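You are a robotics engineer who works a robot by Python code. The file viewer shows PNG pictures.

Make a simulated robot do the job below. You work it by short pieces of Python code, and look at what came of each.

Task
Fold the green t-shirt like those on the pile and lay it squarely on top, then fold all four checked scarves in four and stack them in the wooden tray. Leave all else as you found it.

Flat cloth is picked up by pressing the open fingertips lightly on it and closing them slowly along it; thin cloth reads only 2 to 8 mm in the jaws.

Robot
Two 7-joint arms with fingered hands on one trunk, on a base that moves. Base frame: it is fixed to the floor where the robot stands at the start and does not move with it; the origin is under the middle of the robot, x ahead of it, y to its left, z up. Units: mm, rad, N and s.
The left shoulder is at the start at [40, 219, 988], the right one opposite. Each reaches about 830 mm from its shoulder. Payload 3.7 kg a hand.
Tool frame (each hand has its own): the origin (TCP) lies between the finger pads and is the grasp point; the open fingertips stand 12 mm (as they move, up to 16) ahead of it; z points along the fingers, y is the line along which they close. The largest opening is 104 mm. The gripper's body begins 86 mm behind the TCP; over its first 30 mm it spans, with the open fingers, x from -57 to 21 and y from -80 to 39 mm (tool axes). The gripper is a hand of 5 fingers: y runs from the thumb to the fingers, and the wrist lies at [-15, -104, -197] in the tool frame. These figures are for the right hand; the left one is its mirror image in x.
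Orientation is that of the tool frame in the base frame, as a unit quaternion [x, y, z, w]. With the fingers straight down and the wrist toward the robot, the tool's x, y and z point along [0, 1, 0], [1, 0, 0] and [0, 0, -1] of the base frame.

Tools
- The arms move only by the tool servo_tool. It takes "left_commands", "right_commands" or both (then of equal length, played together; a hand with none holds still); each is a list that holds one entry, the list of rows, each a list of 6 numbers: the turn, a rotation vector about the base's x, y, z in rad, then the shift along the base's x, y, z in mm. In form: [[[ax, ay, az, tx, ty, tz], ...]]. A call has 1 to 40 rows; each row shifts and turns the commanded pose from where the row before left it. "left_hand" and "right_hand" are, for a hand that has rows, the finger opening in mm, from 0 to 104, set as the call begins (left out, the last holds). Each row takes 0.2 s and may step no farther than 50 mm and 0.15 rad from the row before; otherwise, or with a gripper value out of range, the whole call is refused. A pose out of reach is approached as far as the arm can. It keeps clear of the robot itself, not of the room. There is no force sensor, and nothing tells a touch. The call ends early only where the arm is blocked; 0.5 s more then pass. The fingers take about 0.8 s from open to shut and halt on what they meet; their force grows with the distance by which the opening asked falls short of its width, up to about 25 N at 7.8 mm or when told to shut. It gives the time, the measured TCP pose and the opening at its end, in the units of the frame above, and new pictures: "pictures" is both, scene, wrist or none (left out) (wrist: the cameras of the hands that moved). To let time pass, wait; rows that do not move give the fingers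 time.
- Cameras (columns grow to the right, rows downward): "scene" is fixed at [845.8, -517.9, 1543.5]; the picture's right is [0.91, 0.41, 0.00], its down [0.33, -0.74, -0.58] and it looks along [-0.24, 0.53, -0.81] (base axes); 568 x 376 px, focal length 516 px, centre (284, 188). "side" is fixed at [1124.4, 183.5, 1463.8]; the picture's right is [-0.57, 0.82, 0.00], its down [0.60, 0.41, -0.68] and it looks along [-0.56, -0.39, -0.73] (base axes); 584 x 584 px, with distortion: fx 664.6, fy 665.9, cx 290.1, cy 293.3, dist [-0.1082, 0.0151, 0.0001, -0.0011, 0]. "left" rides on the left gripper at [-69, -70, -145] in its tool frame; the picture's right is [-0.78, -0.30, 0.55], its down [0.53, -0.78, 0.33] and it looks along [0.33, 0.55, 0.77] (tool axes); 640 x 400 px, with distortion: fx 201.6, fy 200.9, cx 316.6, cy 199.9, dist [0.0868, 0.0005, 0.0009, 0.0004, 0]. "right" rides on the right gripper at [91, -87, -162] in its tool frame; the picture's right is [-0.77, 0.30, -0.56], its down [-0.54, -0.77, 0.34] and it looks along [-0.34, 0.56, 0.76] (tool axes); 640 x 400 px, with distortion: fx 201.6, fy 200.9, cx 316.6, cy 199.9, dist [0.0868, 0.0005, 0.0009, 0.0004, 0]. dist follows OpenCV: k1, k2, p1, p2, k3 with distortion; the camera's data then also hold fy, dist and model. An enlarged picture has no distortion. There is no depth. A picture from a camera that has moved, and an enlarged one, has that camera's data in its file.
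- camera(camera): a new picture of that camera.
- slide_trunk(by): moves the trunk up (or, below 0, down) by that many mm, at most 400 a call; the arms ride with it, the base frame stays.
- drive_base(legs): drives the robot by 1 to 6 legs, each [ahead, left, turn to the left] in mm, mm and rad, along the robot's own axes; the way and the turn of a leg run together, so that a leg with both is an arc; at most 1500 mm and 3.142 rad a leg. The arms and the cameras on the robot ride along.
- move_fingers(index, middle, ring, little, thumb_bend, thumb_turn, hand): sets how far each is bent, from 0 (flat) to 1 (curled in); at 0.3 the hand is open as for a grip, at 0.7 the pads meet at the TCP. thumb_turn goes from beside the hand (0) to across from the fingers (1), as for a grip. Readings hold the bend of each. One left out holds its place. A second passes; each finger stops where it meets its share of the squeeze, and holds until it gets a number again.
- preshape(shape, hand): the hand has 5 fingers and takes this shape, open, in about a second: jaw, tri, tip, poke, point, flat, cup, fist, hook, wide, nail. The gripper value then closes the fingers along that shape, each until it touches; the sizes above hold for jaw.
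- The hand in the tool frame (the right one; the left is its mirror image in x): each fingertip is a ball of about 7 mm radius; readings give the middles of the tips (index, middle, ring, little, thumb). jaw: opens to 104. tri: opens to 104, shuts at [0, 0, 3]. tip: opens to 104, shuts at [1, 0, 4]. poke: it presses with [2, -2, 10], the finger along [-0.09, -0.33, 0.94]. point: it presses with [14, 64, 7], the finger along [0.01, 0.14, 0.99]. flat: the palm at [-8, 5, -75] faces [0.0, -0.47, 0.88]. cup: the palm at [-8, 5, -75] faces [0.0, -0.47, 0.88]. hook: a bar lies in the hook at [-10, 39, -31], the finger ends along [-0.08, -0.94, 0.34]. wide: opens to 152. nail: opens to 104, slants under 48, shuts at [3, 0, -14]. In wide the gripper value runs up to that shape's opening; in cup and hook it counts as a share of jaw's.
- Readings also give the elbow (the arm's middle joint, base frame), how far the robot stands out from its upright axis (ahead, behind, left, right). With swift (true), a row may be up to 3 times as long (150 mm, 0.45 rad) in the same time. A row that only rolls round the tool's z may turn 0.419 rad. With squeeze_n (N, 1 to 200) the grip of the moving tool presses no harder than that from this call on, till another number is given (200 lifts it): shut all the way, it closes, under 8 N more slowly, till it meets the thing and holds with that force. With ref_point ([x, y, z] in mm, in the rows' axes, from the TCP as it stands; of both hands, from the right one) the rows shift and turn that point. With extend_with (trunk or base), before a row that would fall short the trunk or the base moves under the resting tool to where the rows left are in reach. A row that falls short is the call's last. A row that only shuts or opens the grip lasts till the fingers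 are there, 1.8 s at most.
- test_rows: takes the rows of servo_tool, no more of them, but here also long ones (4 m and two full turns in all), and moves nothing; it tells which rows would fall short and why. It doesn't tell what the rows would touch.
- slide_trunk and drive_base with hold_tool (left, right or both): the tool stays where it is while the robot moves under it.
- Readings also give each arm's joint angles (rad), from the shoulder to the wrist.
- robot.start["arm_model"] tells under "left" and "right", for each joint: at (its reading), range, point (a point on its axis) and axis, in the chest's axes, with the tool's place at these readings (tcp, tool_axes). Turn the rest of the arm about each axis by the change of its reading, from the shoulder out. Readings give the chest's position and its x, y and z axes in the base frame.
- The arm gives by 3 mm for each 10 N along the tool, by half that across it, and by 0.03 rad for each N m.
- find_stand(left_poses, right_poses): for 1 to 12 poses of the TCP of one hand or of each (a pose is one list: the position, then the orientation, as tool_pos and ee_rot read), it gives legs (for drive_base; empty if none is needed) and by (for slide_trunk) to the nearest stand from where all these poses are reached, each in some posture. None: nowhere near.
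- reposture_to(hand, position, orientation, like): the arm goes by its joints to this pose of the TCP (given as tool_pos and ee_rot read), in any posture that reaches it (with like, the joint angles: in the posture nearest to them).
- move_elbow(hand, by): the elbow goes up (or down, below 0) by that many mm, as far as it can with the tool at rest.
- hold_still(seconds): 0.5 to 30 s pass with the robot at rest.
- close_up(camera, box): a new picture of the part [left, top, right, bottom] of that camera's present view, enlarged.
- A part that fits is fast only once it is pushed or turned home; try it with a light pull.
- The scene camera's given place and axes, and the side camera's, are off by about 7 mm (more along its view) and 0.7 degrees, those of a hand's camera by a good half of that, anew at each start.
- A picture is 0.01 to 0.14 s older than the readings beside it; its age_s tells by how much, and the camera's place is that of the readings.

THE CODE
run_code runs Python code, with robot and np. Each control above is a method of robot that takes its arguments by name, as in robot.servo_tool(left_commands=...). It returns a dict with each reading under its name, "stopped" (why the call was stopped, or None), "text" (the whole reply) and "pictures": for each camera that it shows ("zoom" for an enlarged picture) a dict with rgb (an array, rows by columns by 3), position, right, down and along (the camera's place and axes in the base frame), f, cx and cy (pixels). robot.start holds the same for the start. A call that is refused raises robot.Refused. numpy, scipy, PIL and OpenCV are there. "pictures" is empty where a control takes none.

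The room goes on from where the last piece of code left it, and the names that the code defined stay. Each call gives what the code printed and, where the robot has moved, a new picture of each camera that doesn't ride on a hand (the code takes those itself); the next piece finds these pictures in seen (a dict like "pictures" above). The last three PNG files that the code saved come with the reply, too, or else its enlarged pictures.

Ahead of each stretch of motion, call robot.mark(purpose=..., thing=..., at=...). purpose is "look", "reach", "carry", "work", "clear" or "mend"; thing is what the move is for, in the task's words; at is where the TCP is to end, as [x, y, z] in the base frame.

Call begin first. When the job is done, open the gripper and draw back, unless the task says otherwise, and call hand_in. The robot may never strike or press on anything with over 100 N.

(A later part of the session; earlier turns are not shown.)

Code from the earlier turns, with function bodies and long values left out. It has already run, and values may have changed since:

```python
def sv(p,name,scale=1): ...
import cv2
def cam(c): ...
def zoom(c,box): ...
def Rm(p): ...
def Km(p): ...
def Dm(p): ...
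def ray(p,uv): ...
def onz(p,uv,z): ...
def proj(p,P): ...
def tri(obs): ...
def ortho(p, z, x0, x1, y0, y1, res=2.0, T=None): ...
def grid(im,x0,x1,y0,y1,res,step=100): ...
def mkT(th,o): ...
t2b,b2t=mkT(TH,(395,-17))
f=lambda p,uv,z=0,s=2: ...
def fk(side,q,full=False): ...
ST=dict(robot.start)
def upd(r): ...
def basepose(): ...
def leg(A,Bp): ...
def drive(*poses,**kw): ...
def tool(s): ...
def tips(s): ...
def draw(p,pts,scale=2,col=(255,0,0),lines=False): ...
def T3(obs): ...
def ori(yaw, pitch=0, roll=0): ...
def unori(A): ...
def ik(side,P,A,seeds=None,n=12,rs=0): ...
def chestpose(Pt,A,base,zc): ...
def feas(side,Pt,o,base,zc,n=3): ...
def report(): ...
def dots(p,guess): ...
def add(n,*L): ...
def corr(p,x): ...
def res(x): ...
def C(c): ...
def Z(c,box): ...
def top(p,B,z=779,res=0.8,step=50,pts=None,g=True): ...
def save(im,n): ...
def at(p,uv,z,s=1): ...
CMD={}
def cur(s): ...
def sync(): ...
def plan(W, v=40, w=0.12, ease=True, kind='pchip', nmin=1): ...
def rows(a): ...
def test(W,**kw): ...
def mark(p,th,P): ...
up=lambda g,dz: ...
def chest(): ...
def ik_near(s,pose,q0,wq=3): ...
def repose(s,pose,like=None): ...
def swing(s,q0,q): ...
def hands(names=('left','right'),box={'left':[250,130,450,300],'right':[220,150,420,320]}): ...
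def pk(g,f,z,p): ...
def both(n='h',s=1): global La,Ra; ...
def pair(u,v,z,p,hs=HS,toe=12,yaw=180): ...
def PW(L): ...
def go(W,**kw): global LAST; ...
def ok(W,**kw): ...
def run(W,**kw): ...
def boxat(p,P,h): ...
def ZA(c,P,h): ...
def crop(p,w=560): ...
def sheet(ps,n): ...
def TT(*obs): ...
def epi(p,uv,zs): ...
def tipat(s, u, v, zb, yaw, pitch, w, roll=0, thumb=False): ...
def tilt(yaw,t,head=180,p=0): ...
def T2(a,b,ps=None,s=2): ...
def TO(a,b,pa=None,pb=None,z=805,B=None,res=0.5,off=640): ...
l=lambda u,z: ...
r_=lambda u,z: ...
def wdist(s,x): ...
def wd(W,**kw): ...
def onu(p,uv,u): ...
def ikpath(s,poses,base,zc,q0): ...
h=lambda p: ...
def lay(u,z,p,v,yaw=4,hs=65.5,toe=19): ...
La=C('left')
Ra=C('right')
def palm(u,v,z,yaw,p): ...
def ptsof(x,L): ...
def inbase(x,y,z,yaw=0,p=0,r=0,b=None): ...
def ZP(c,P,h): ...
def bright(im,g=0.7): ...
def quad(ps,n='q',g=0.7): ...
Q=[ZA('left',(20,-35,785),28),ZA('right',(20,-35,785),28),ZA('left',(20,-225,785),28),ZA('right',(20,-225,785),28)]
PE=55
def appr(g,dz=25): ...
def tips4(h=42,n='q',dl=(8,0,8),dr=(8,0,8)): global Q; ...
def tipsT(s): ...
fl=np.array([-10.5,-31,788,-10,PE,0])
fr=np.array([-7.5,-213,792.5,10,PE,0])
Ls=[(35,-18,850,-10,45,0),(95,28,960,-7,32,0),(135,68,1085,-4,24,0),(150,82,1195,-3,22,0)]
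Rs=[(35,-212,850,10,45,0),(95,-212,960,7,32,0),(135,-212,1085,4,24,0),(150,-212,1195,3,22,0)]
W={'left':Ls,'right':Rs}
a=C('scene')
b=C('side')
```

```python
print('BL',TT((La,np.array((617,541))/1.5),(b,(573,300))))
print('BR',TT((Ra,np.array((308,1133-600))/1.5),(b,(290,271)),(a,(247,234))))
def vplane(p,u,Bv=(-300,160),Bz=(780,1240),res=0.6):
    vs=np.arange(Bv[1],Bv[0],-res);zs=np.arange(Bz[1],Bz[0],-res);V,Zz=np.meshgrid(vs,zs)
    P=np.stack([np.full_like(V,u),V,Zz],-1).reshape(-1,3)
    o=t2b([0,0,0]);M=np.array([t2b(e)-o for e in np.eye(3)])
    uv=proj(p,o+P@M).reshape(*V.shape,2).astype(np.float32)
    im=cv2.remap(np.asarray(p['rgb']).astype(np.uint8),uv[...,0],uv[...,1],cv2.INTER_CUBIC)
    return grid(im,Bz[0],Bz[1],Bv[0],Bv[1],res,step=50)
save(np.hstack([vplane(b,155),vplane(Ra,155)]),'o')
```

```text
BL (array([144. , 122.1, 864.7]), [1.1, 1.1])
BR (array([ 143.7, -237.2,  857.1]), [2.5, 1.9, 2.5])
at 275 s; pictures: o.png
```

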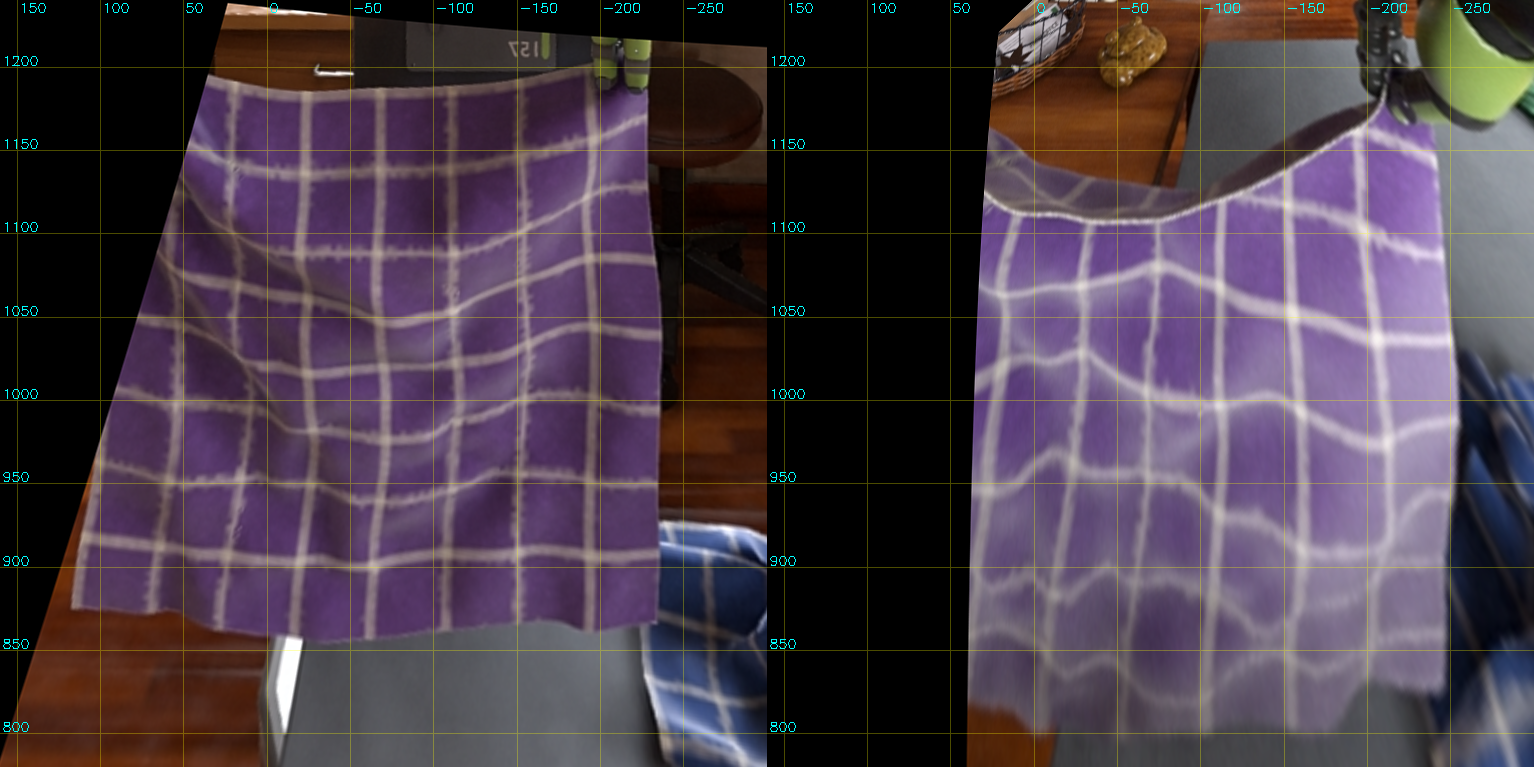

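```python
zs=Z('scene',[130,226,360,376]);zd=Z('side',[70,200,320,400])
B=(-40,330,-520,-200)
save(np.hstack([top(zs,B,z=782,res=0.5),top(zd,B,z=782,res=0.5)]),'o')
print(TT((zs,proj(zs,t2b([275,-372,800]))[0]),(zd,proj(zd,t2b([275,-372,800]))[0])))
```

```text
(array([ 275. , -372. ,  800.1]), [0.0, 0.0])
at 275 s; pictures: o.png
```

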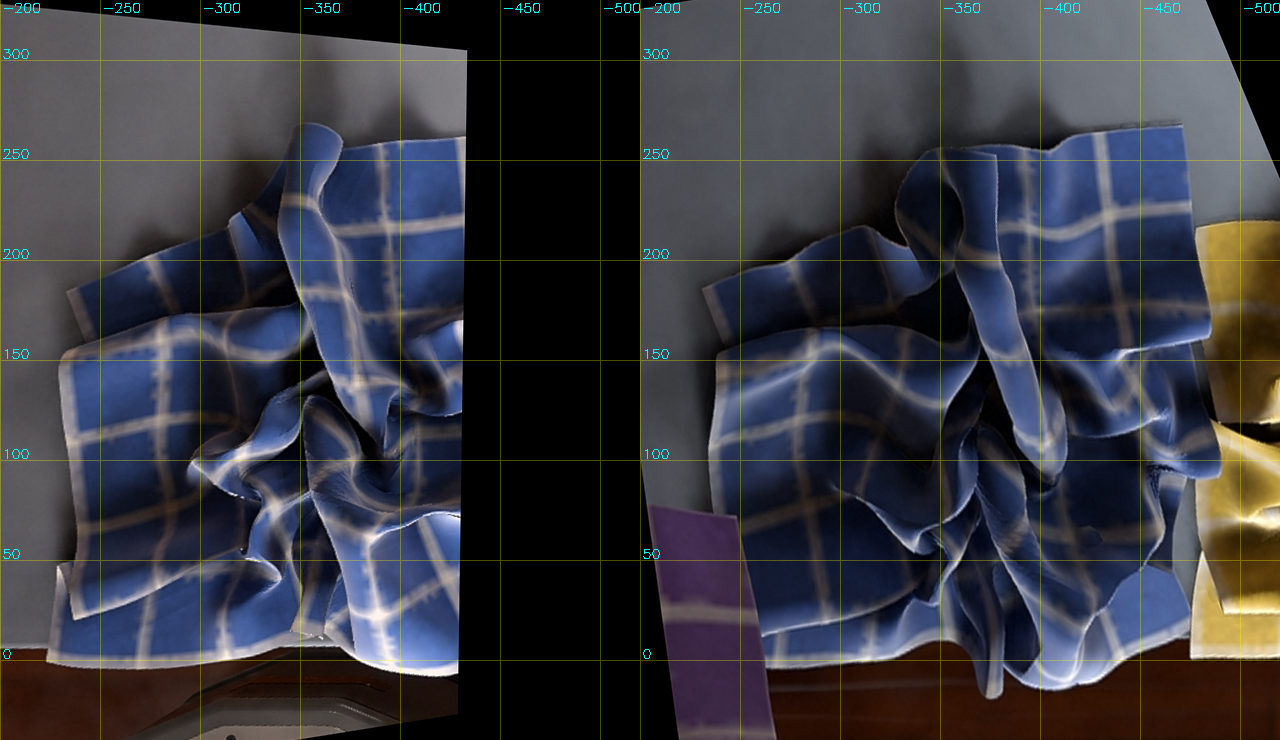

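```python
def ridge(u,v,z,phi,hs=65,t=0,far='right',toe=0,lean=0):
    # opposite-yaw pair along heading phi; t: tips toward the left; lean: tips away from the robot
    c,s=np.cos(np.radians(phi)),np.sin(np.radians(phi));k=1 if far=='right' else -1
    L=np.array([u-k*hs*c,v-k*hs*s,z+3,phi-90+toe,-t,lean]);R=np.array([u+k*hs*c,v+k*hs*s,z,phi+90-toe,t,-lean])
    return L,R
def chk(seq,base,zc,q0=None,show=True):
    for i,s in enumerate(('left','right')):
        P=[np.array(x[i],float) for x in seq];path=[P[0]]
        for a_,b_ in zip(P[:-1],P[1:]): path+=[a_+(b_-a_)*t for t in(.25,.5,.75,1)]
        o=ikpath(s,path,base,zc,ST[s+'_joint angles'] if q0 is None else q0[i])
        print(s,'err',[round(x[0]) for x in o[::4]],'q',o[-1][1].round(2),'elb',o[-1][2][3].round())
def relbase(x,b0,b1):
    d=np.radians(b1[2]-b0[2]);R=np.array([[np.cos(d),-np.sin(d)],[np.sin(d),np.cos(d)]]);y=np.array(x,float).copy()
    y[:2]=np.array(b1[:2])+R@(y[:2]-np.array(b0[:2]));y[3]+=b1[2]-b0[2];return y
for base in[(-260,-250,20),(-260,-250,10),(-260,-200,15)]:
  for zc in(1084,1000):
    print(base,zc)
    s0=[relbase(cur(s),basepose(),base) for s in('left','right')]
    chk([s0,lay(450,950,30,-160,8,154,3),lay(278,800,22,-185,8,154,3),lay(290,900,15,-185,8,154,30),ridge(345,-176,790,8)],base,zc)
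print(ptsof(ridge(345,-176,790,8,lean=10)[1],[[0,0,100]]))
```

```text
(-260, -250, 20) 1084
left err [0, 0, 0, 0, 0] q [ 1.4 -0.1 -1.5  0.7  2.  -1.1 -1.2] elb [346. 166. -59.]
right err [0, 0, 0, 0, 6] q [ 1.4  0.1 -1.1  0.1  1.8 -1.3 -1.5] elb [ 352. -237.  -50.]
(-260, -250, 20) 1000
left err [0, 0, 0, 0, 0] q [ 1.5 -0.1 -1.4  0.8  2.  -1.3 -1. ] elb [353. 176. -20.]
right err [0, 0, 0, 0, 1] q [ 1.5  0.1 -1.1  0.1  1.7 -1.4 -1.4] elb [ 356. -238.   -6.]
(-260, -250, 10) 1084
left err [0, 0, 0, 0, 0] q [ 1.4  0.2 -1.6  1.   2.  -1.  -1. ] elb [348. 270. -53.]
right err [0, 0, 0, 0, 32] q [ 1.4 -0.1 -1.2  0.1  1.8 -1.2 -1.5] elb [ 350. -179.  -48.]
(-260, -250, 10) 1000
left err [0, 0, 0, 0, 0] q [ 1.5  0.2 -1.5  1.1  2.  -1.1 -0.9] elb [351. 277. -17.]
right err [0, 0, 0, 0, 27] q [ 1.5 -0.1 -1.2  0.1  1.8 -1.3 -1.4] elb [ 354. -179.   -7.]
(-260, -200, 15) 1084
left err [0, 0, 0, 0, 0] q [ 1.4 -0.1 -1.6  0.8  1.9 -1.1 -1. ] elb [349. 183. -58.]
right err [0, 0, 0, 0, 11] q [ 1.4  0.1 -1.2  0.1  1.8 -1.3 -1.5] elb [ 352. -232.  -49.]
(-260, -200, 15) 1000
left err [0, 0, 0, 0, 0] q [ 1.5 -0.  -1.5  0.9  1.9 -1.2 -0.9] elb [355. 192. -20.]
right err [0, 0, 0, 0, 6] q [ 1.5  0.1 -1.1  0.1  1.8 -1.5 -1.5] elb [ 356. -233.   -6.]
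[[ 427. -165.  692.]]
at 275 s; pictures: none, as the robot has not moved
```

```python
mark('carry','purple checked scarf',cur('left'))
r=drive((-264,-205,22),hold_tool='both');sync();report();print(r['text'][:300])
```

```text
base [-273.8 -204.2   21.5] t 279.1
left [ 149.6   80.5 1194.8] [-2.9 21.9  0.1] w 0.0 q [2.17, 0.82, -1.45, 1.86, 1.47, -1.18, 0.76] elbow [-216.  285. 1219.]
right [ 149.7 -213.7 1194.8] [ 3.1 22.1  0.2] w 0.0 q [2.33, 0.69, -1.34, 2.15, 1.4, -2.0, 1.59] elbow [  88. -501. 1264.]
base [-273.8 -204.2   21.5] chest z 1084.4 t 279.1
t: 279.1
left_tool_pos: [496.1, 119.5, 1194.8]
left_ee_rot: [0.547, 0.816, 0.158, 0.105]
left_grip_width: 0.0
left_shape: tri
left_bend: [0.7, 0.71, 1.0, 1.0, 0.7, 1.0]
left_fingertips: [[-9.6, 1.1, 3.5], [9.4, 1.6, 4.3], [25.0, -4.7, -62.9], [36.9, -5.8, -69.3], [1.0, -8.0, 4.1]]
left_joint angles:
at 279 s; pictures: scene, side
```

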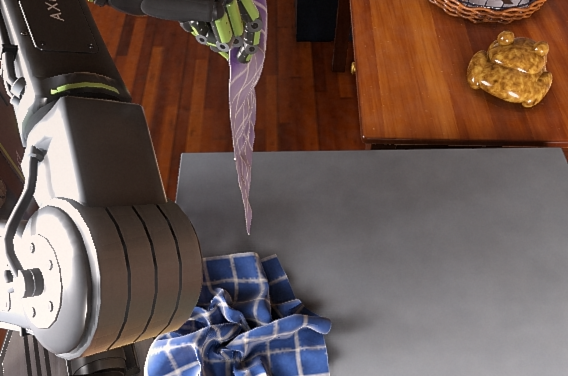

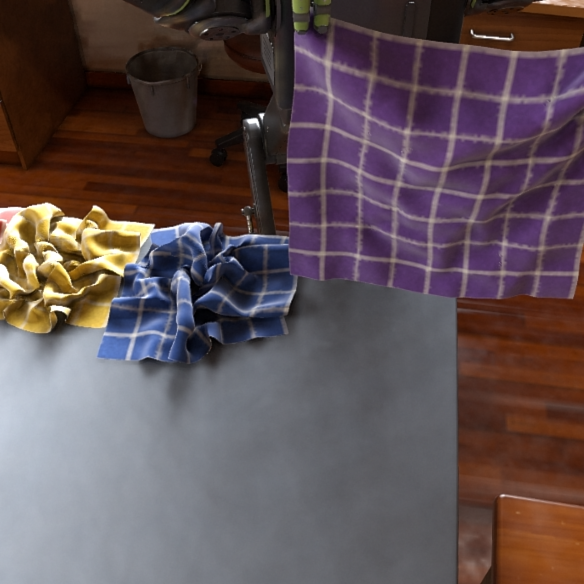

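```python
def SP(o,phi,x,z,p,hs=153,toe=2,y=0):
    c,s=np.cos(np.radians(phi)),np.sin(np.radians(phi));u,v=o[0]+c*x-s*y,o[1]+s*x+c*y
    return np.array([u-s*hs,v+c*hs,z+2,phi-toe,p,0]),np.array([u+s*hs,v-c*hs,z,phi+toe,p,0])
o1=(246,-204);ph=9
L=[SP((215,-135),5,0,1190,22,151),SP(o1,ph,-3,1155,22),SP(o1,ph,4,1116,22),SP(o1,ph,42,1091,23),SP(o1,ph,97,1042,25),SP(o1,ph,150,985,28),SP(o1,ph,178,950,30)]
W=PW(L);wd(W,v=22)
mark('work','purple checked scarf',L[-1][0])
run(W,v=22)
both();a=C('scene');b=C('side')
B=(180,500,-430,30)
save(np.vstack([top(a,B,z=780,res=0.6),top(b,B,z=780,res=0.6)]),'o')
```

```text
left wrist dist 399 525
right wrist dist 317 416
left [397.9 -26.4 952.3   6.7  30.2   0.3] err [ 0.  -1.4  0.3 -0.3  0.2  0.3] w 0.0 t 285.2
right [ 446.4 -327.3  949.6   11.    29.8    0.1] err [ 0.7 -0.1 -0.4  0.  -0.2  0.1] w 0.0 t 285.2
at 285 s; pictures: scene, side, h.png, o.png
```

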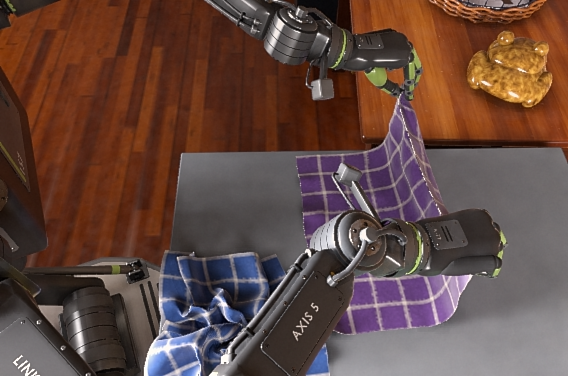

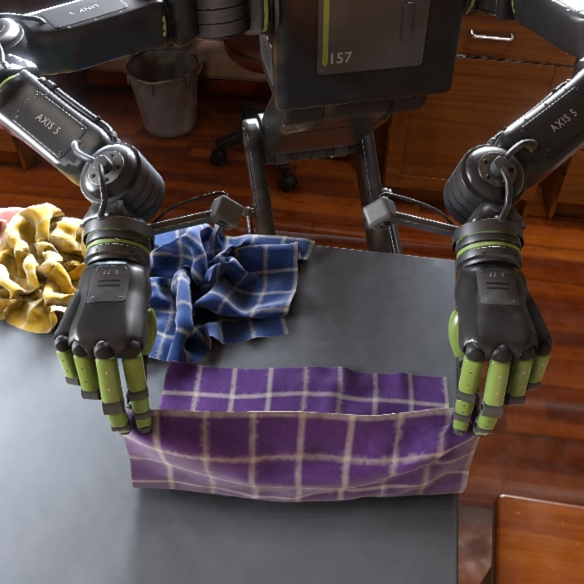

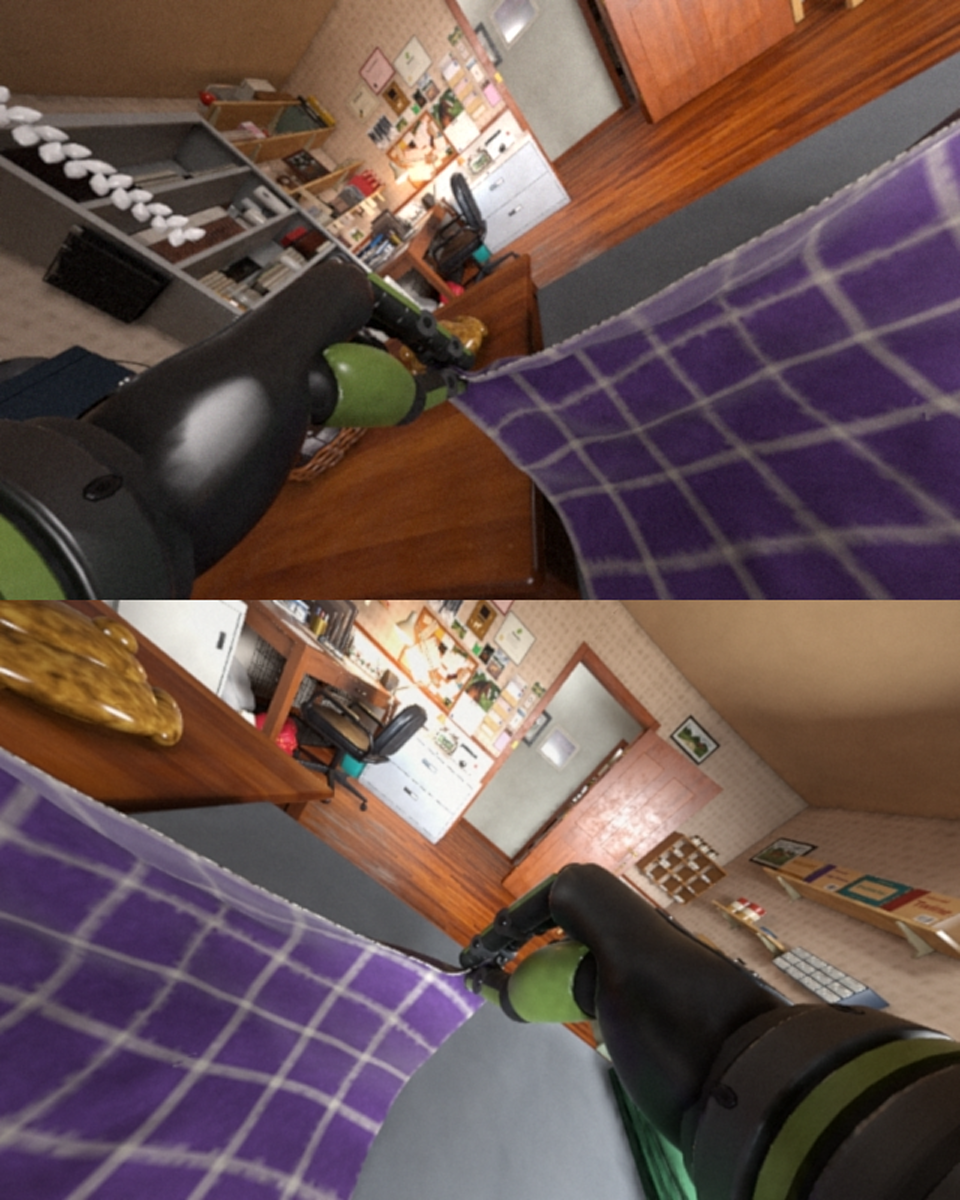

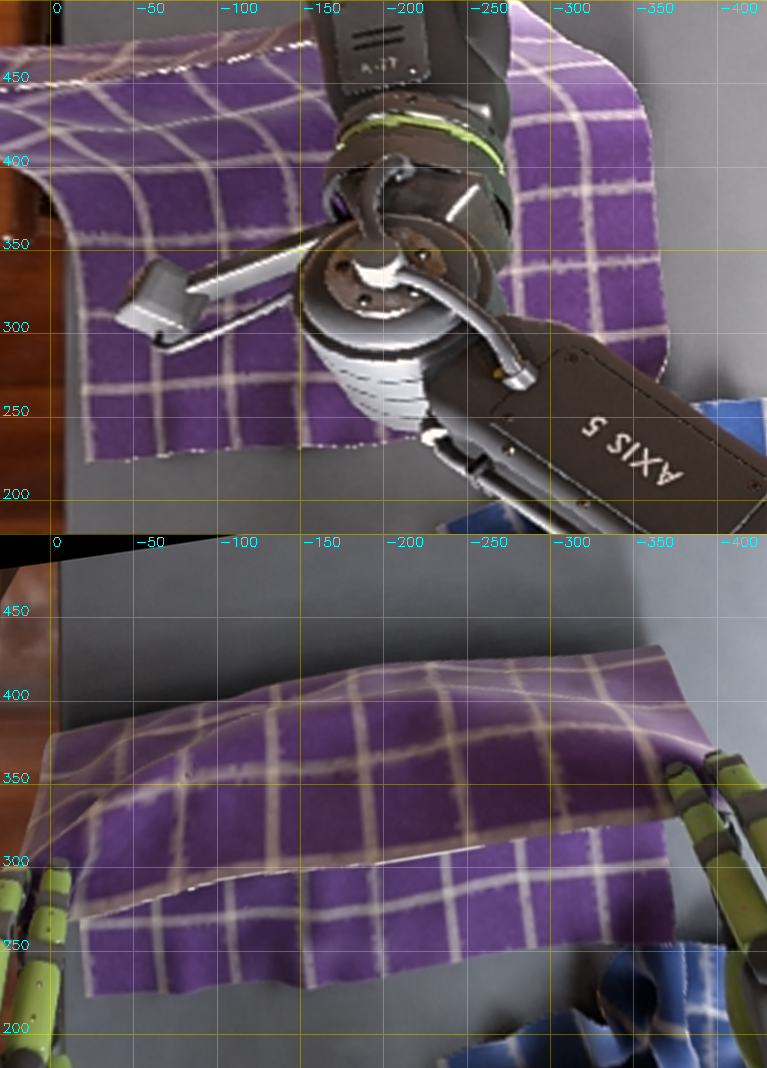

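```python
o1=(238,-197.5);ph=5.3
L=[SP(o1,ph,140,934,27,y=2),SP(o1,ph,95,906,24),SP(o1,ph,42,858,20)]
mark('work','purple checked scarf',L[-1][0])
run(PW(L),v=24)
both();a=C('scene');b=C('side')
B=(180,460,-430,30)
save(np.vstack([top(a,B,z=780,res=0.6),top(b,B,z=780,res=0.6)]),'o')
save(np.vstack([bright(top(La,B,z=780,res=0.6)),bright(top(Ra,B,z=780,res=0.6))]),'p')
```

```text
left [265.8 -42.5 860.8   3.4  19.9   0.2] err [ 0.1 -1.2  0.8  0.1 -0.1  0.2] w 0.0 t 288.2
right [ 294.9 -346.2  858.6    7.1   20.1    0.2] err [ 0.9 -0.2  0.6 -0.2  0.1  0.2] w 0.0 t 288.2
at 289 s; pictures: scene, side, h.png, o.png, p.png
```

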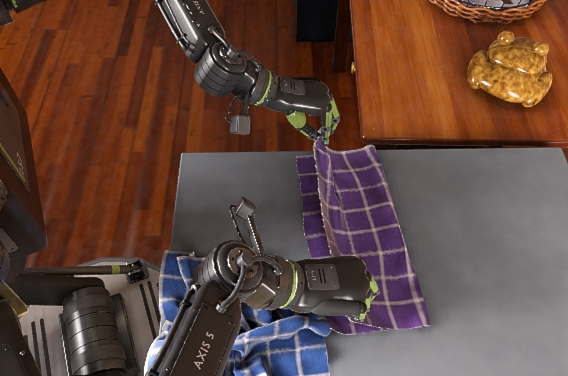

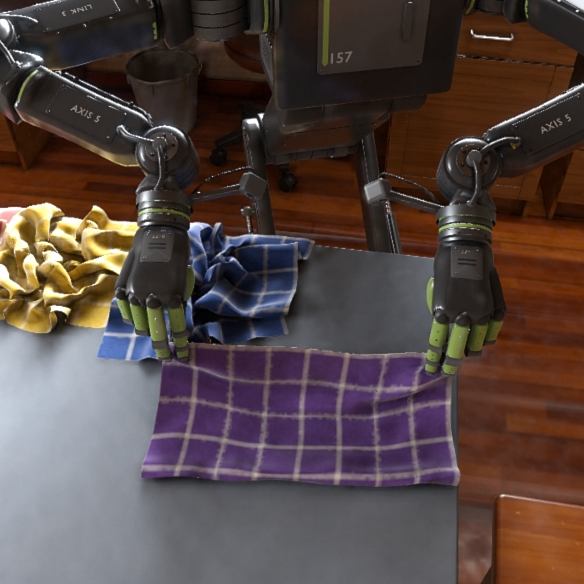

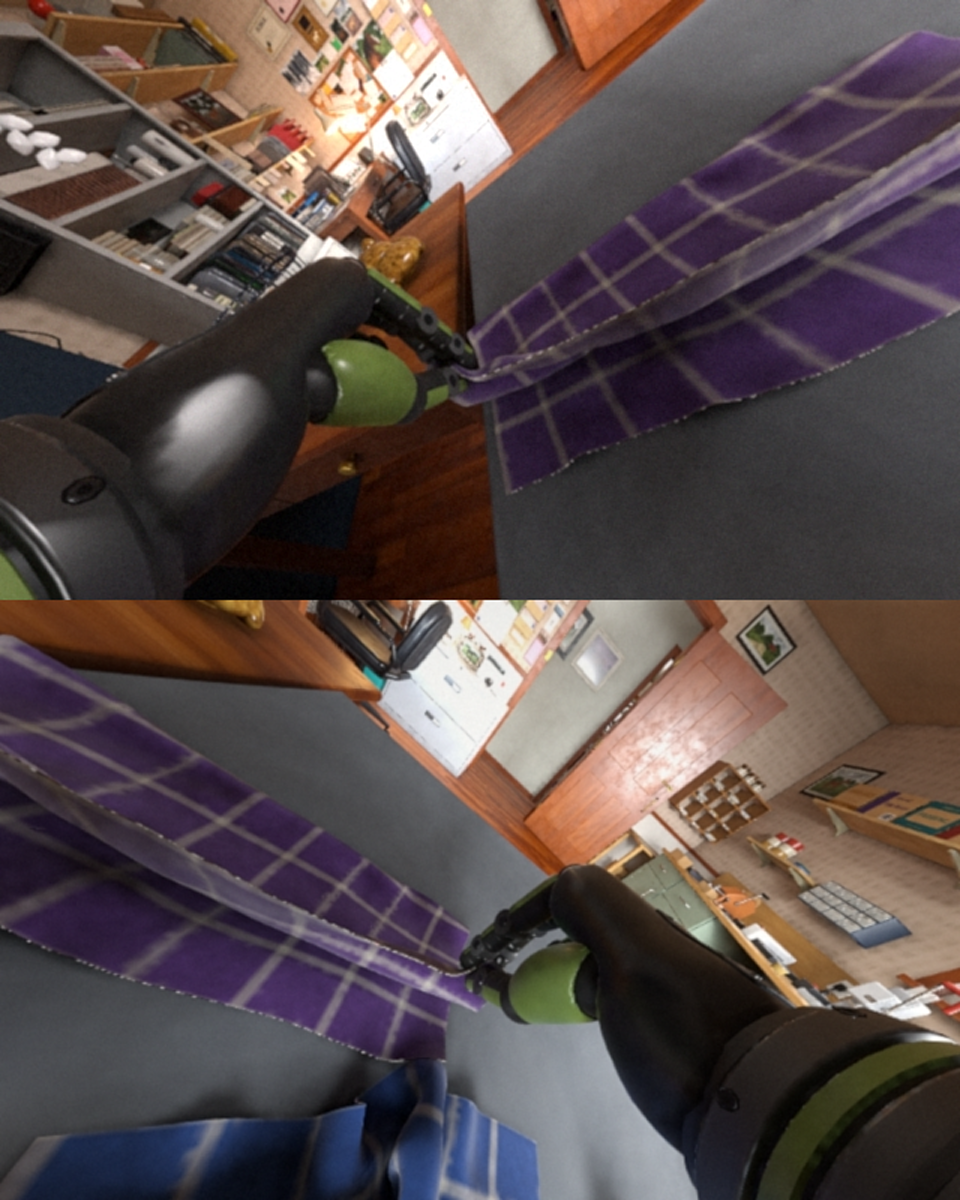

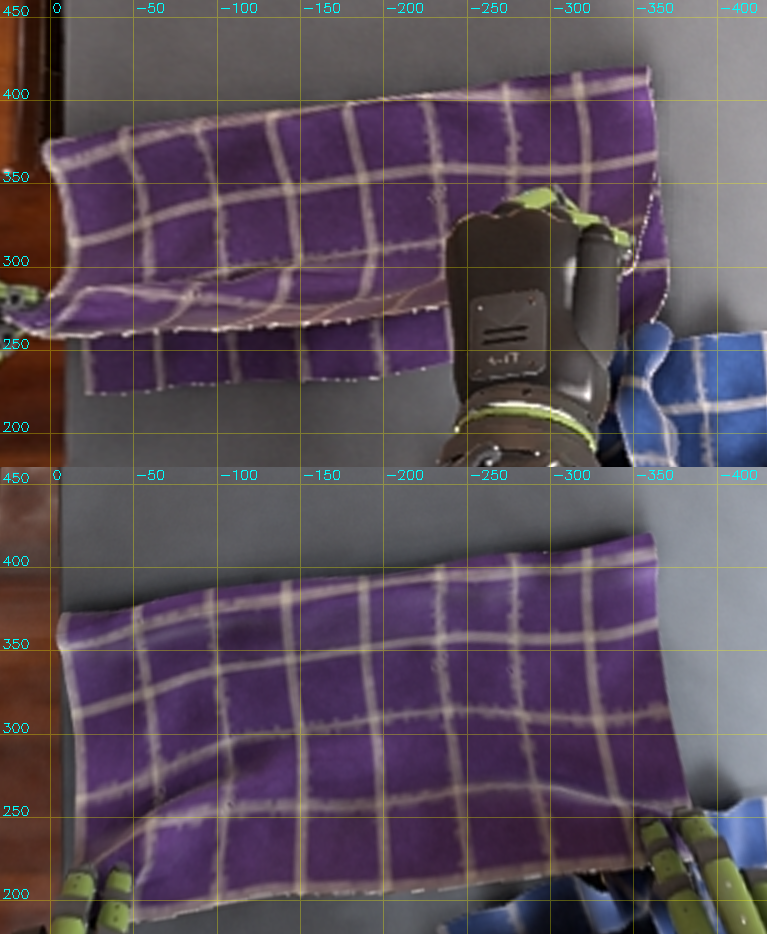

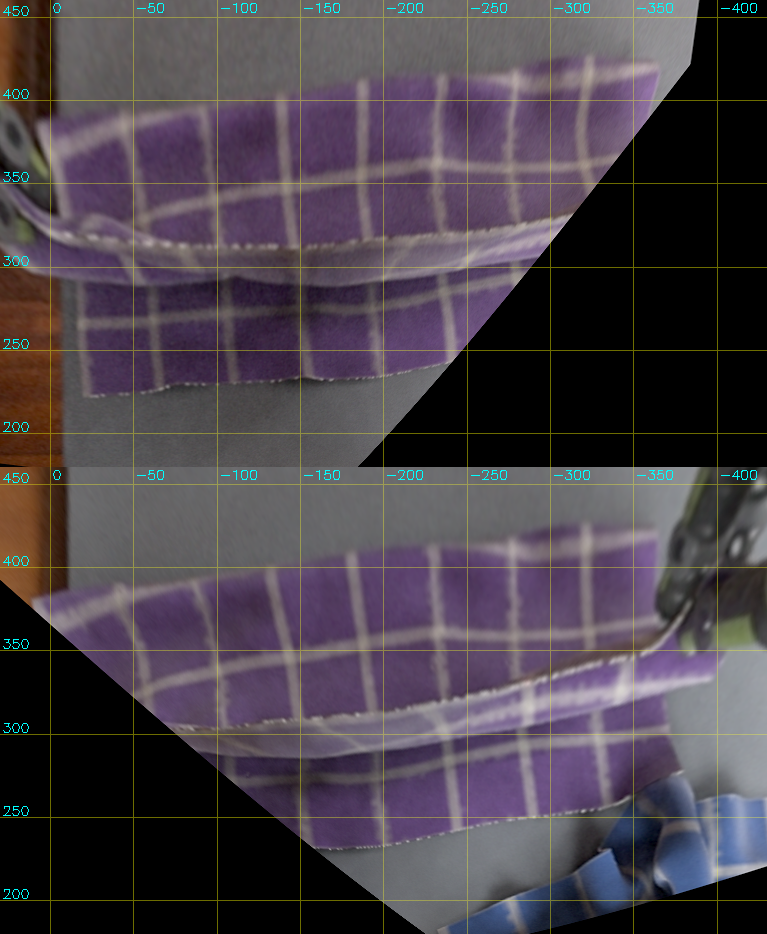

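```python
L=[SP(o1,ph,80,908,23),SP(o1,ph,140,948,27),SP(o1,ph,204,931,30)]
L[-1][0][2]-=4
mark('mend','purple checked scarf',L[-1][0])
run(PW(L),v=26)
a=C('scene');b=C('side');i1=top(a,B,z=780,res=0.6)
L=[SP(o1,ph,160,918,28),SP(o1,ph,105,896,24),SP(o1,ph,46,852,20)]
mark('work','purple checked scarf',L[-1][0])
run(PW(L),v=24)
both();a=C('scene');b=C('side')
save(np.vstack([i1,top(b,B,z=780,res=0.6)]),'o')
save(np.vstack([bright(top(La,B,z=780,res=0.6)),bright(top(Ra,B,z=780,res=0.6))]),'p')
```

```text
left [427.7 -27.1 930.2   3.3  30.   -0.1] err [ 0.7 -0.8  1.2  0.  -0.  -0.1] w 0.0 t 290.8
right [ 455.2 -331.5  931.2    7.4   30.    -0.2] err [-0.1 -0.5  0.2  0.1 -0.  -0.2] w 0.0 t 290.8
left [269.9 -42.2 854.4   3.5  20.1  -0.1] err [ 0.2 -1.3  0.4  0.2  0.1 -0.1] w 0.0 t 293.9
right [ 298.6 -346.2  851.8    7.1   20.2    0.2] err [ 0.7 -0.6 -0.2 -0.2  0.2  0.2] w 0.0 t 293.9
at 294 s; pictures: scene, side, h.png, o.png, p.png
```

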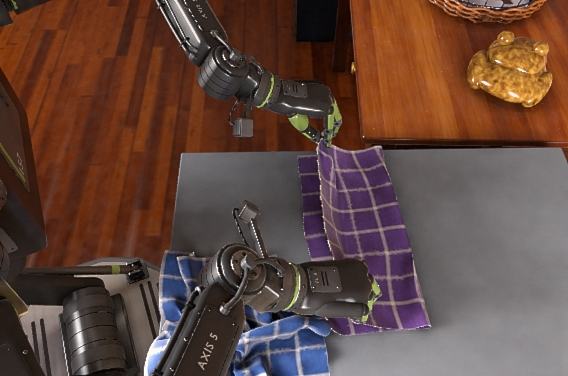

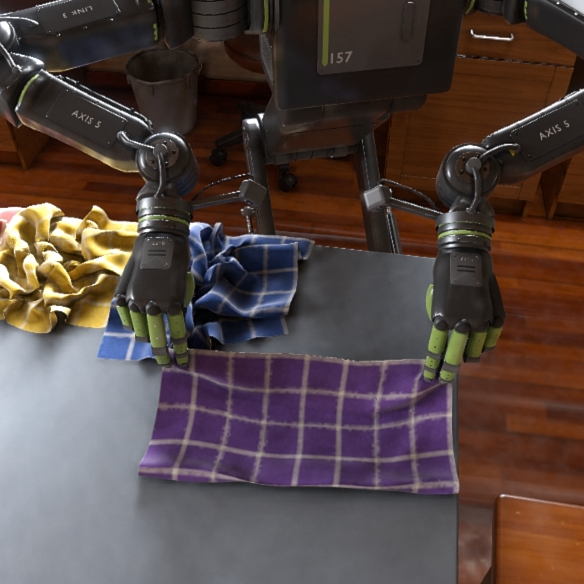

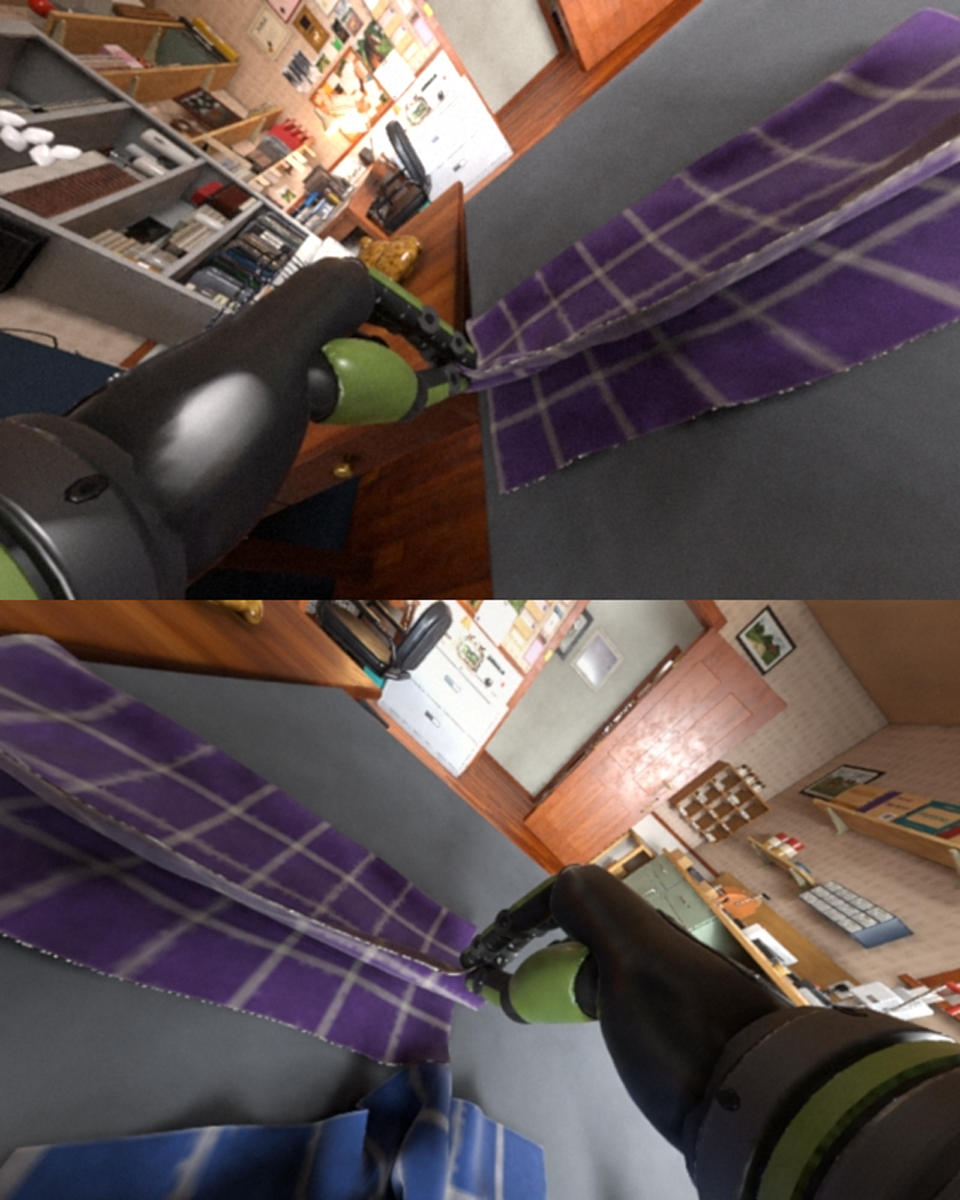

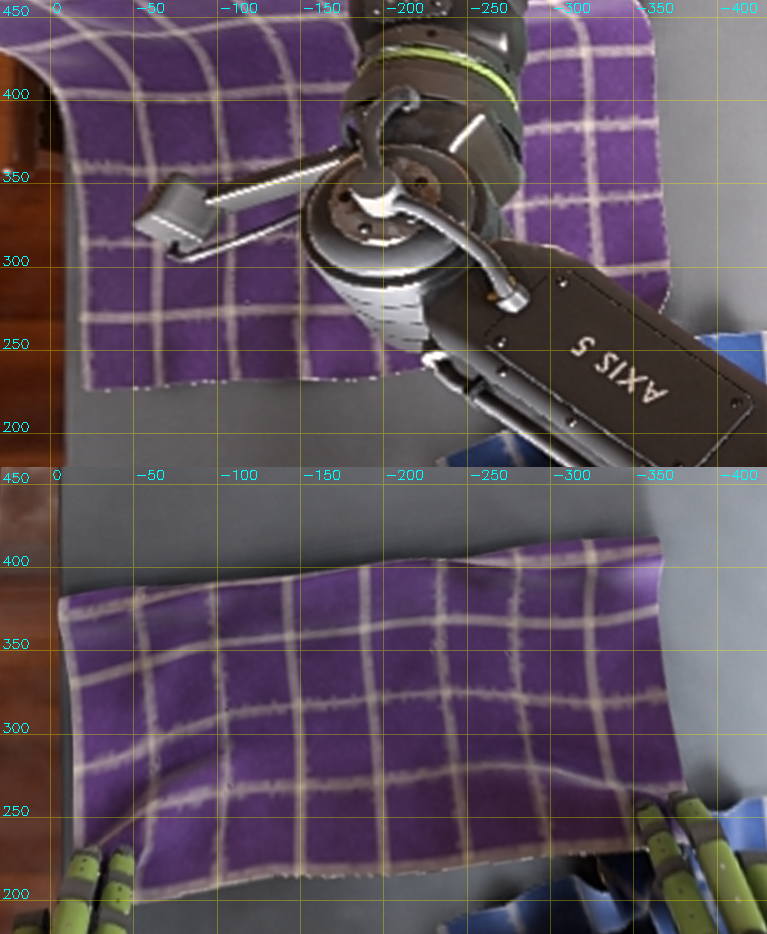

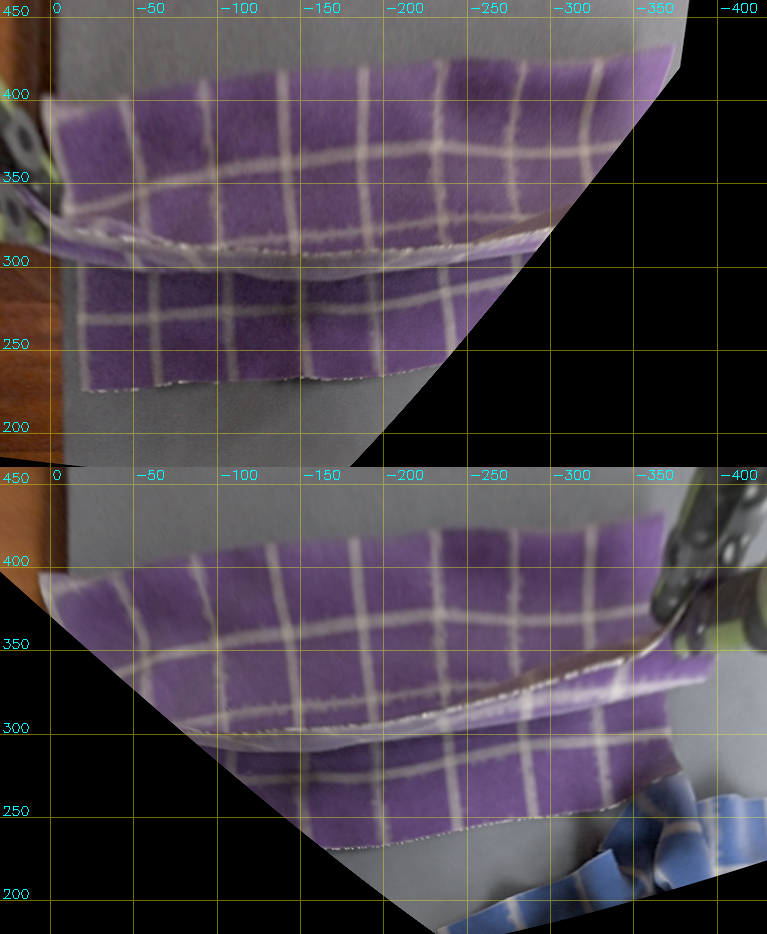

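```python
e=SP(o1,ph,15,801,18);e[0][0]+=3;e[1][4]=14
L=[SP(o1,ph,24,822,19),e]
mark('work','purple checked scarf',e[0])
run(PW(L),v=20)
tips4(h=50,dl=(0,0,-5),dr=(0,0,-5));both()
```

```text
left [241.7 -44.8 804.4   3.4  18.2   0.1] err [-0.1 -1.   1.4  0.1  0.2  0.1] w 0.0 t 295.4
right [ 267.9 -348.9  801.1    7.    14.2    0.2] err [ 0.8 -0.4  0.1 -0.3  0.2  0.2] w 0.0 t 295.4
at 295 s; pictures: scene, side, q.png, h.png
```

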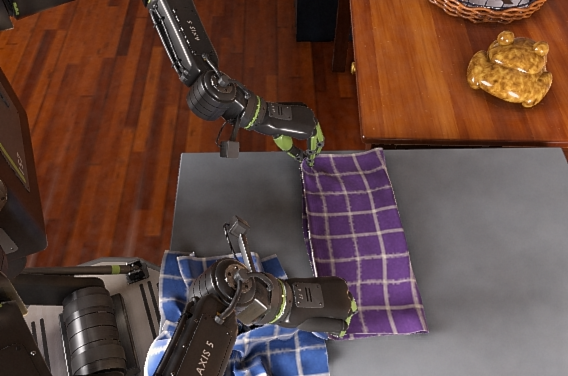

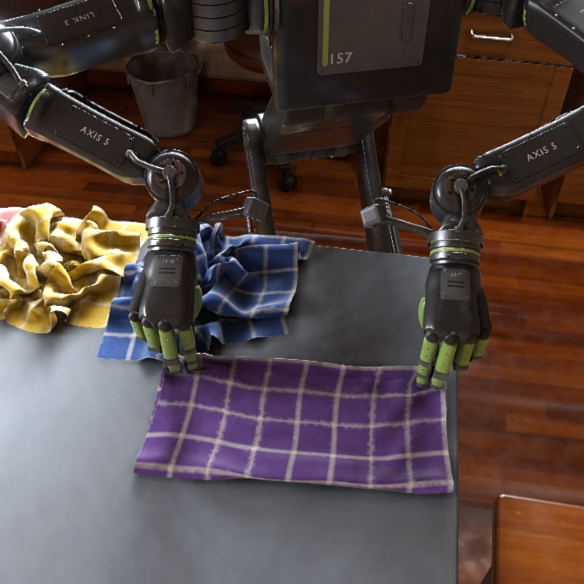

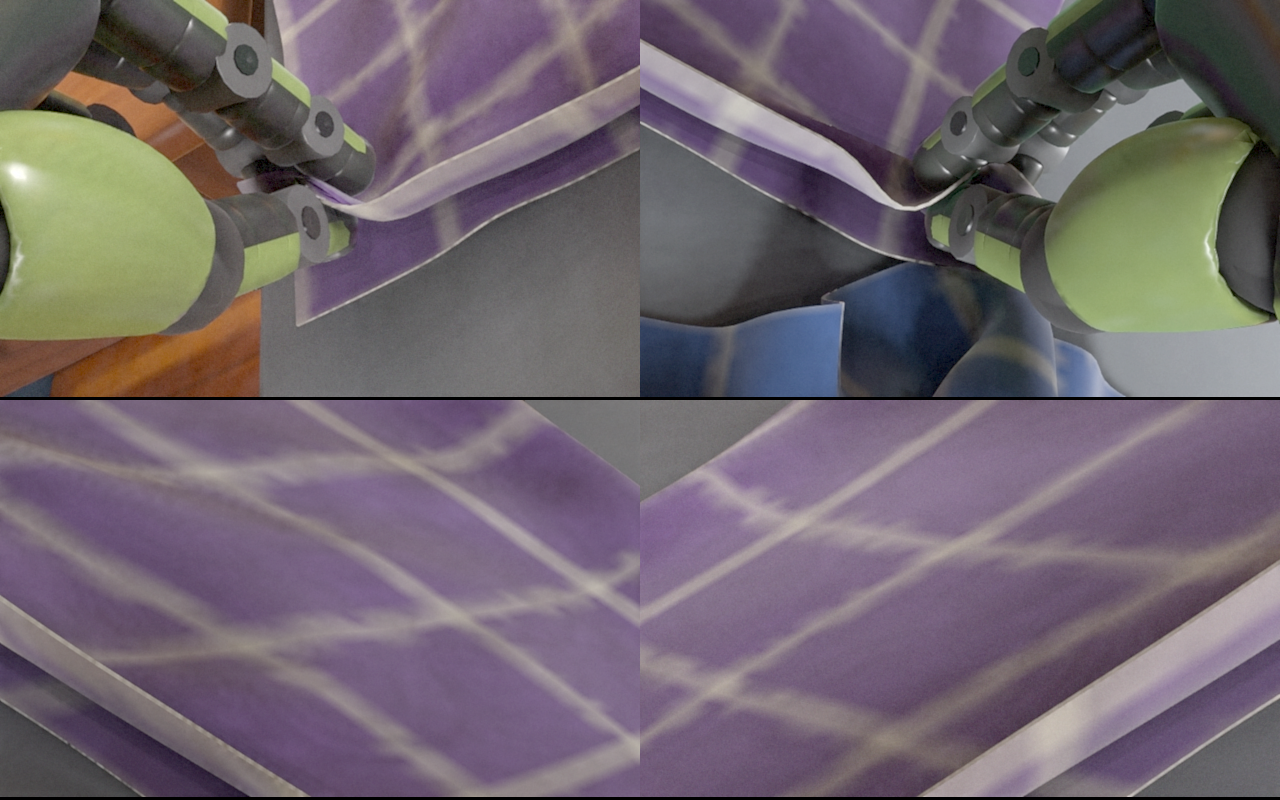

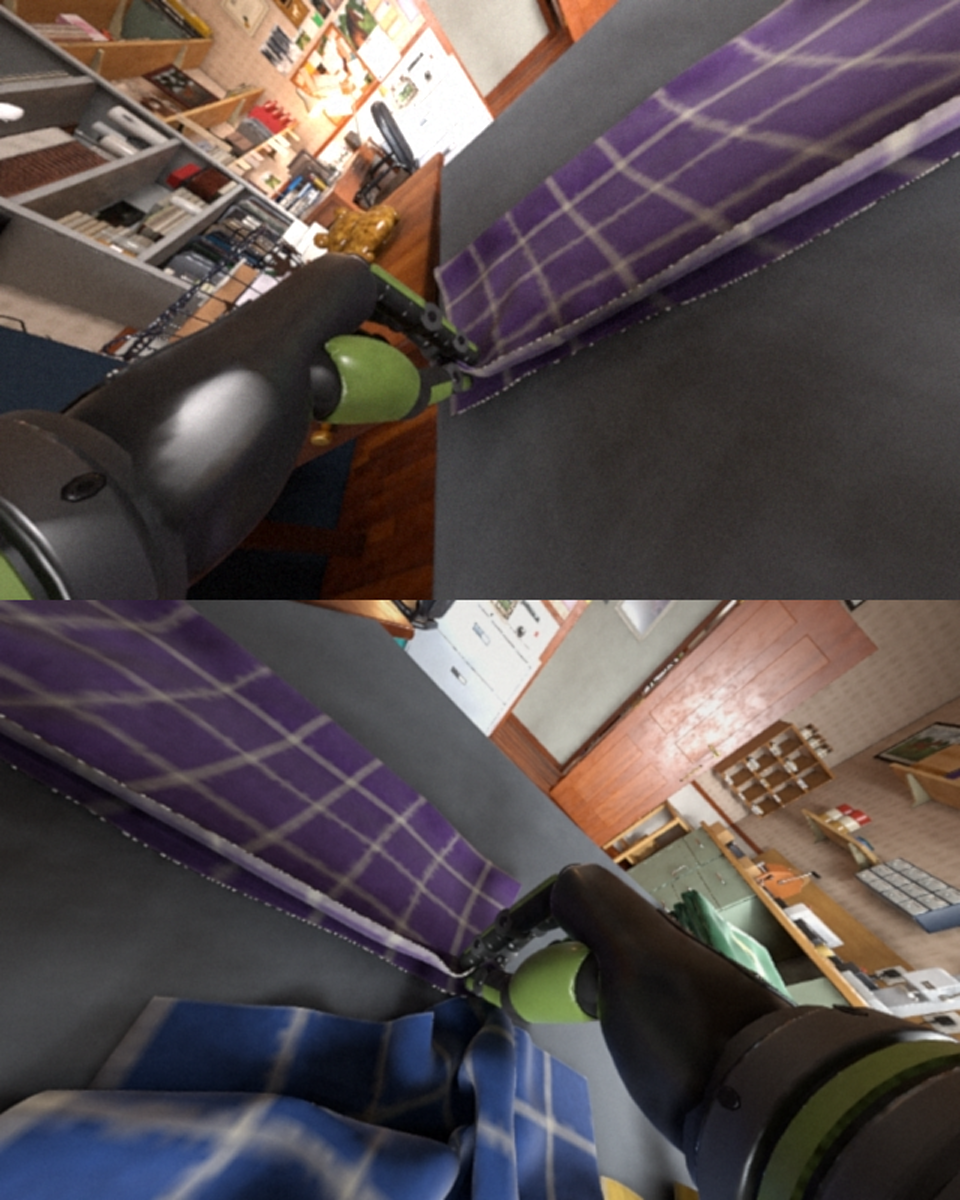

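```python
l0,r0=CMD['left'].copy(),CMD['right'].copy()
mark('clear','purple checked scarf',l0+[-20,0,90,0,0,0])
run({'left':[l0+[-14,0,4,0,-2,0]],'right':[r0+[-8,0,6,0,-2,0]]},grip=30,hold=1,v=8,ease=False)
run({'left':[l0+[-24,0,30,0,-5,0],l0+[-10,-10,110,-25,-12,0]],'right':[r0+[-14,0,32,0,-4,0],r0+[20,15,115,25,-9,0]]},v=30)
both();a=C('scene');b=C('side')
save(np.vstack([top(a,B,z=780,res=0.6),top(b,B,z=780,res=0.6)]),'o')
save(np.vstack([bright(top(La,B,z=780,res=0.6)),bright(top(Ra,B,z=780,res=0.6))]),'p')
```

```text
left [228.6 -44.8 807.9   3.6  16.1  -0.1] err [ 0.8 -1.   0.9  0.3  0.1 -0.1] w 29.0 t 296.6
right [ 259.5 -348.9  807.2    7.1   12.2    0.3] err [ 0.5 -0.5  0.2 -0.2  0.2  0.3] w 29.6 t 296.6
left [232.3 -54.6 913.7 -21.5   5.9  -0.1] err [ 0.5 -0.8  0.7  0.2 -0.1 -0.1] w 29.4 t 298.9
right [ 287.5 -333.9  916.3   32.2    4.9    0.1] err [ 0.4 -0.4  0.3 -0.1 -0.1  0.1] w 30.0 t 298.9
at 299 s; pictures: scene, side, h.png, o.png, p.png
```

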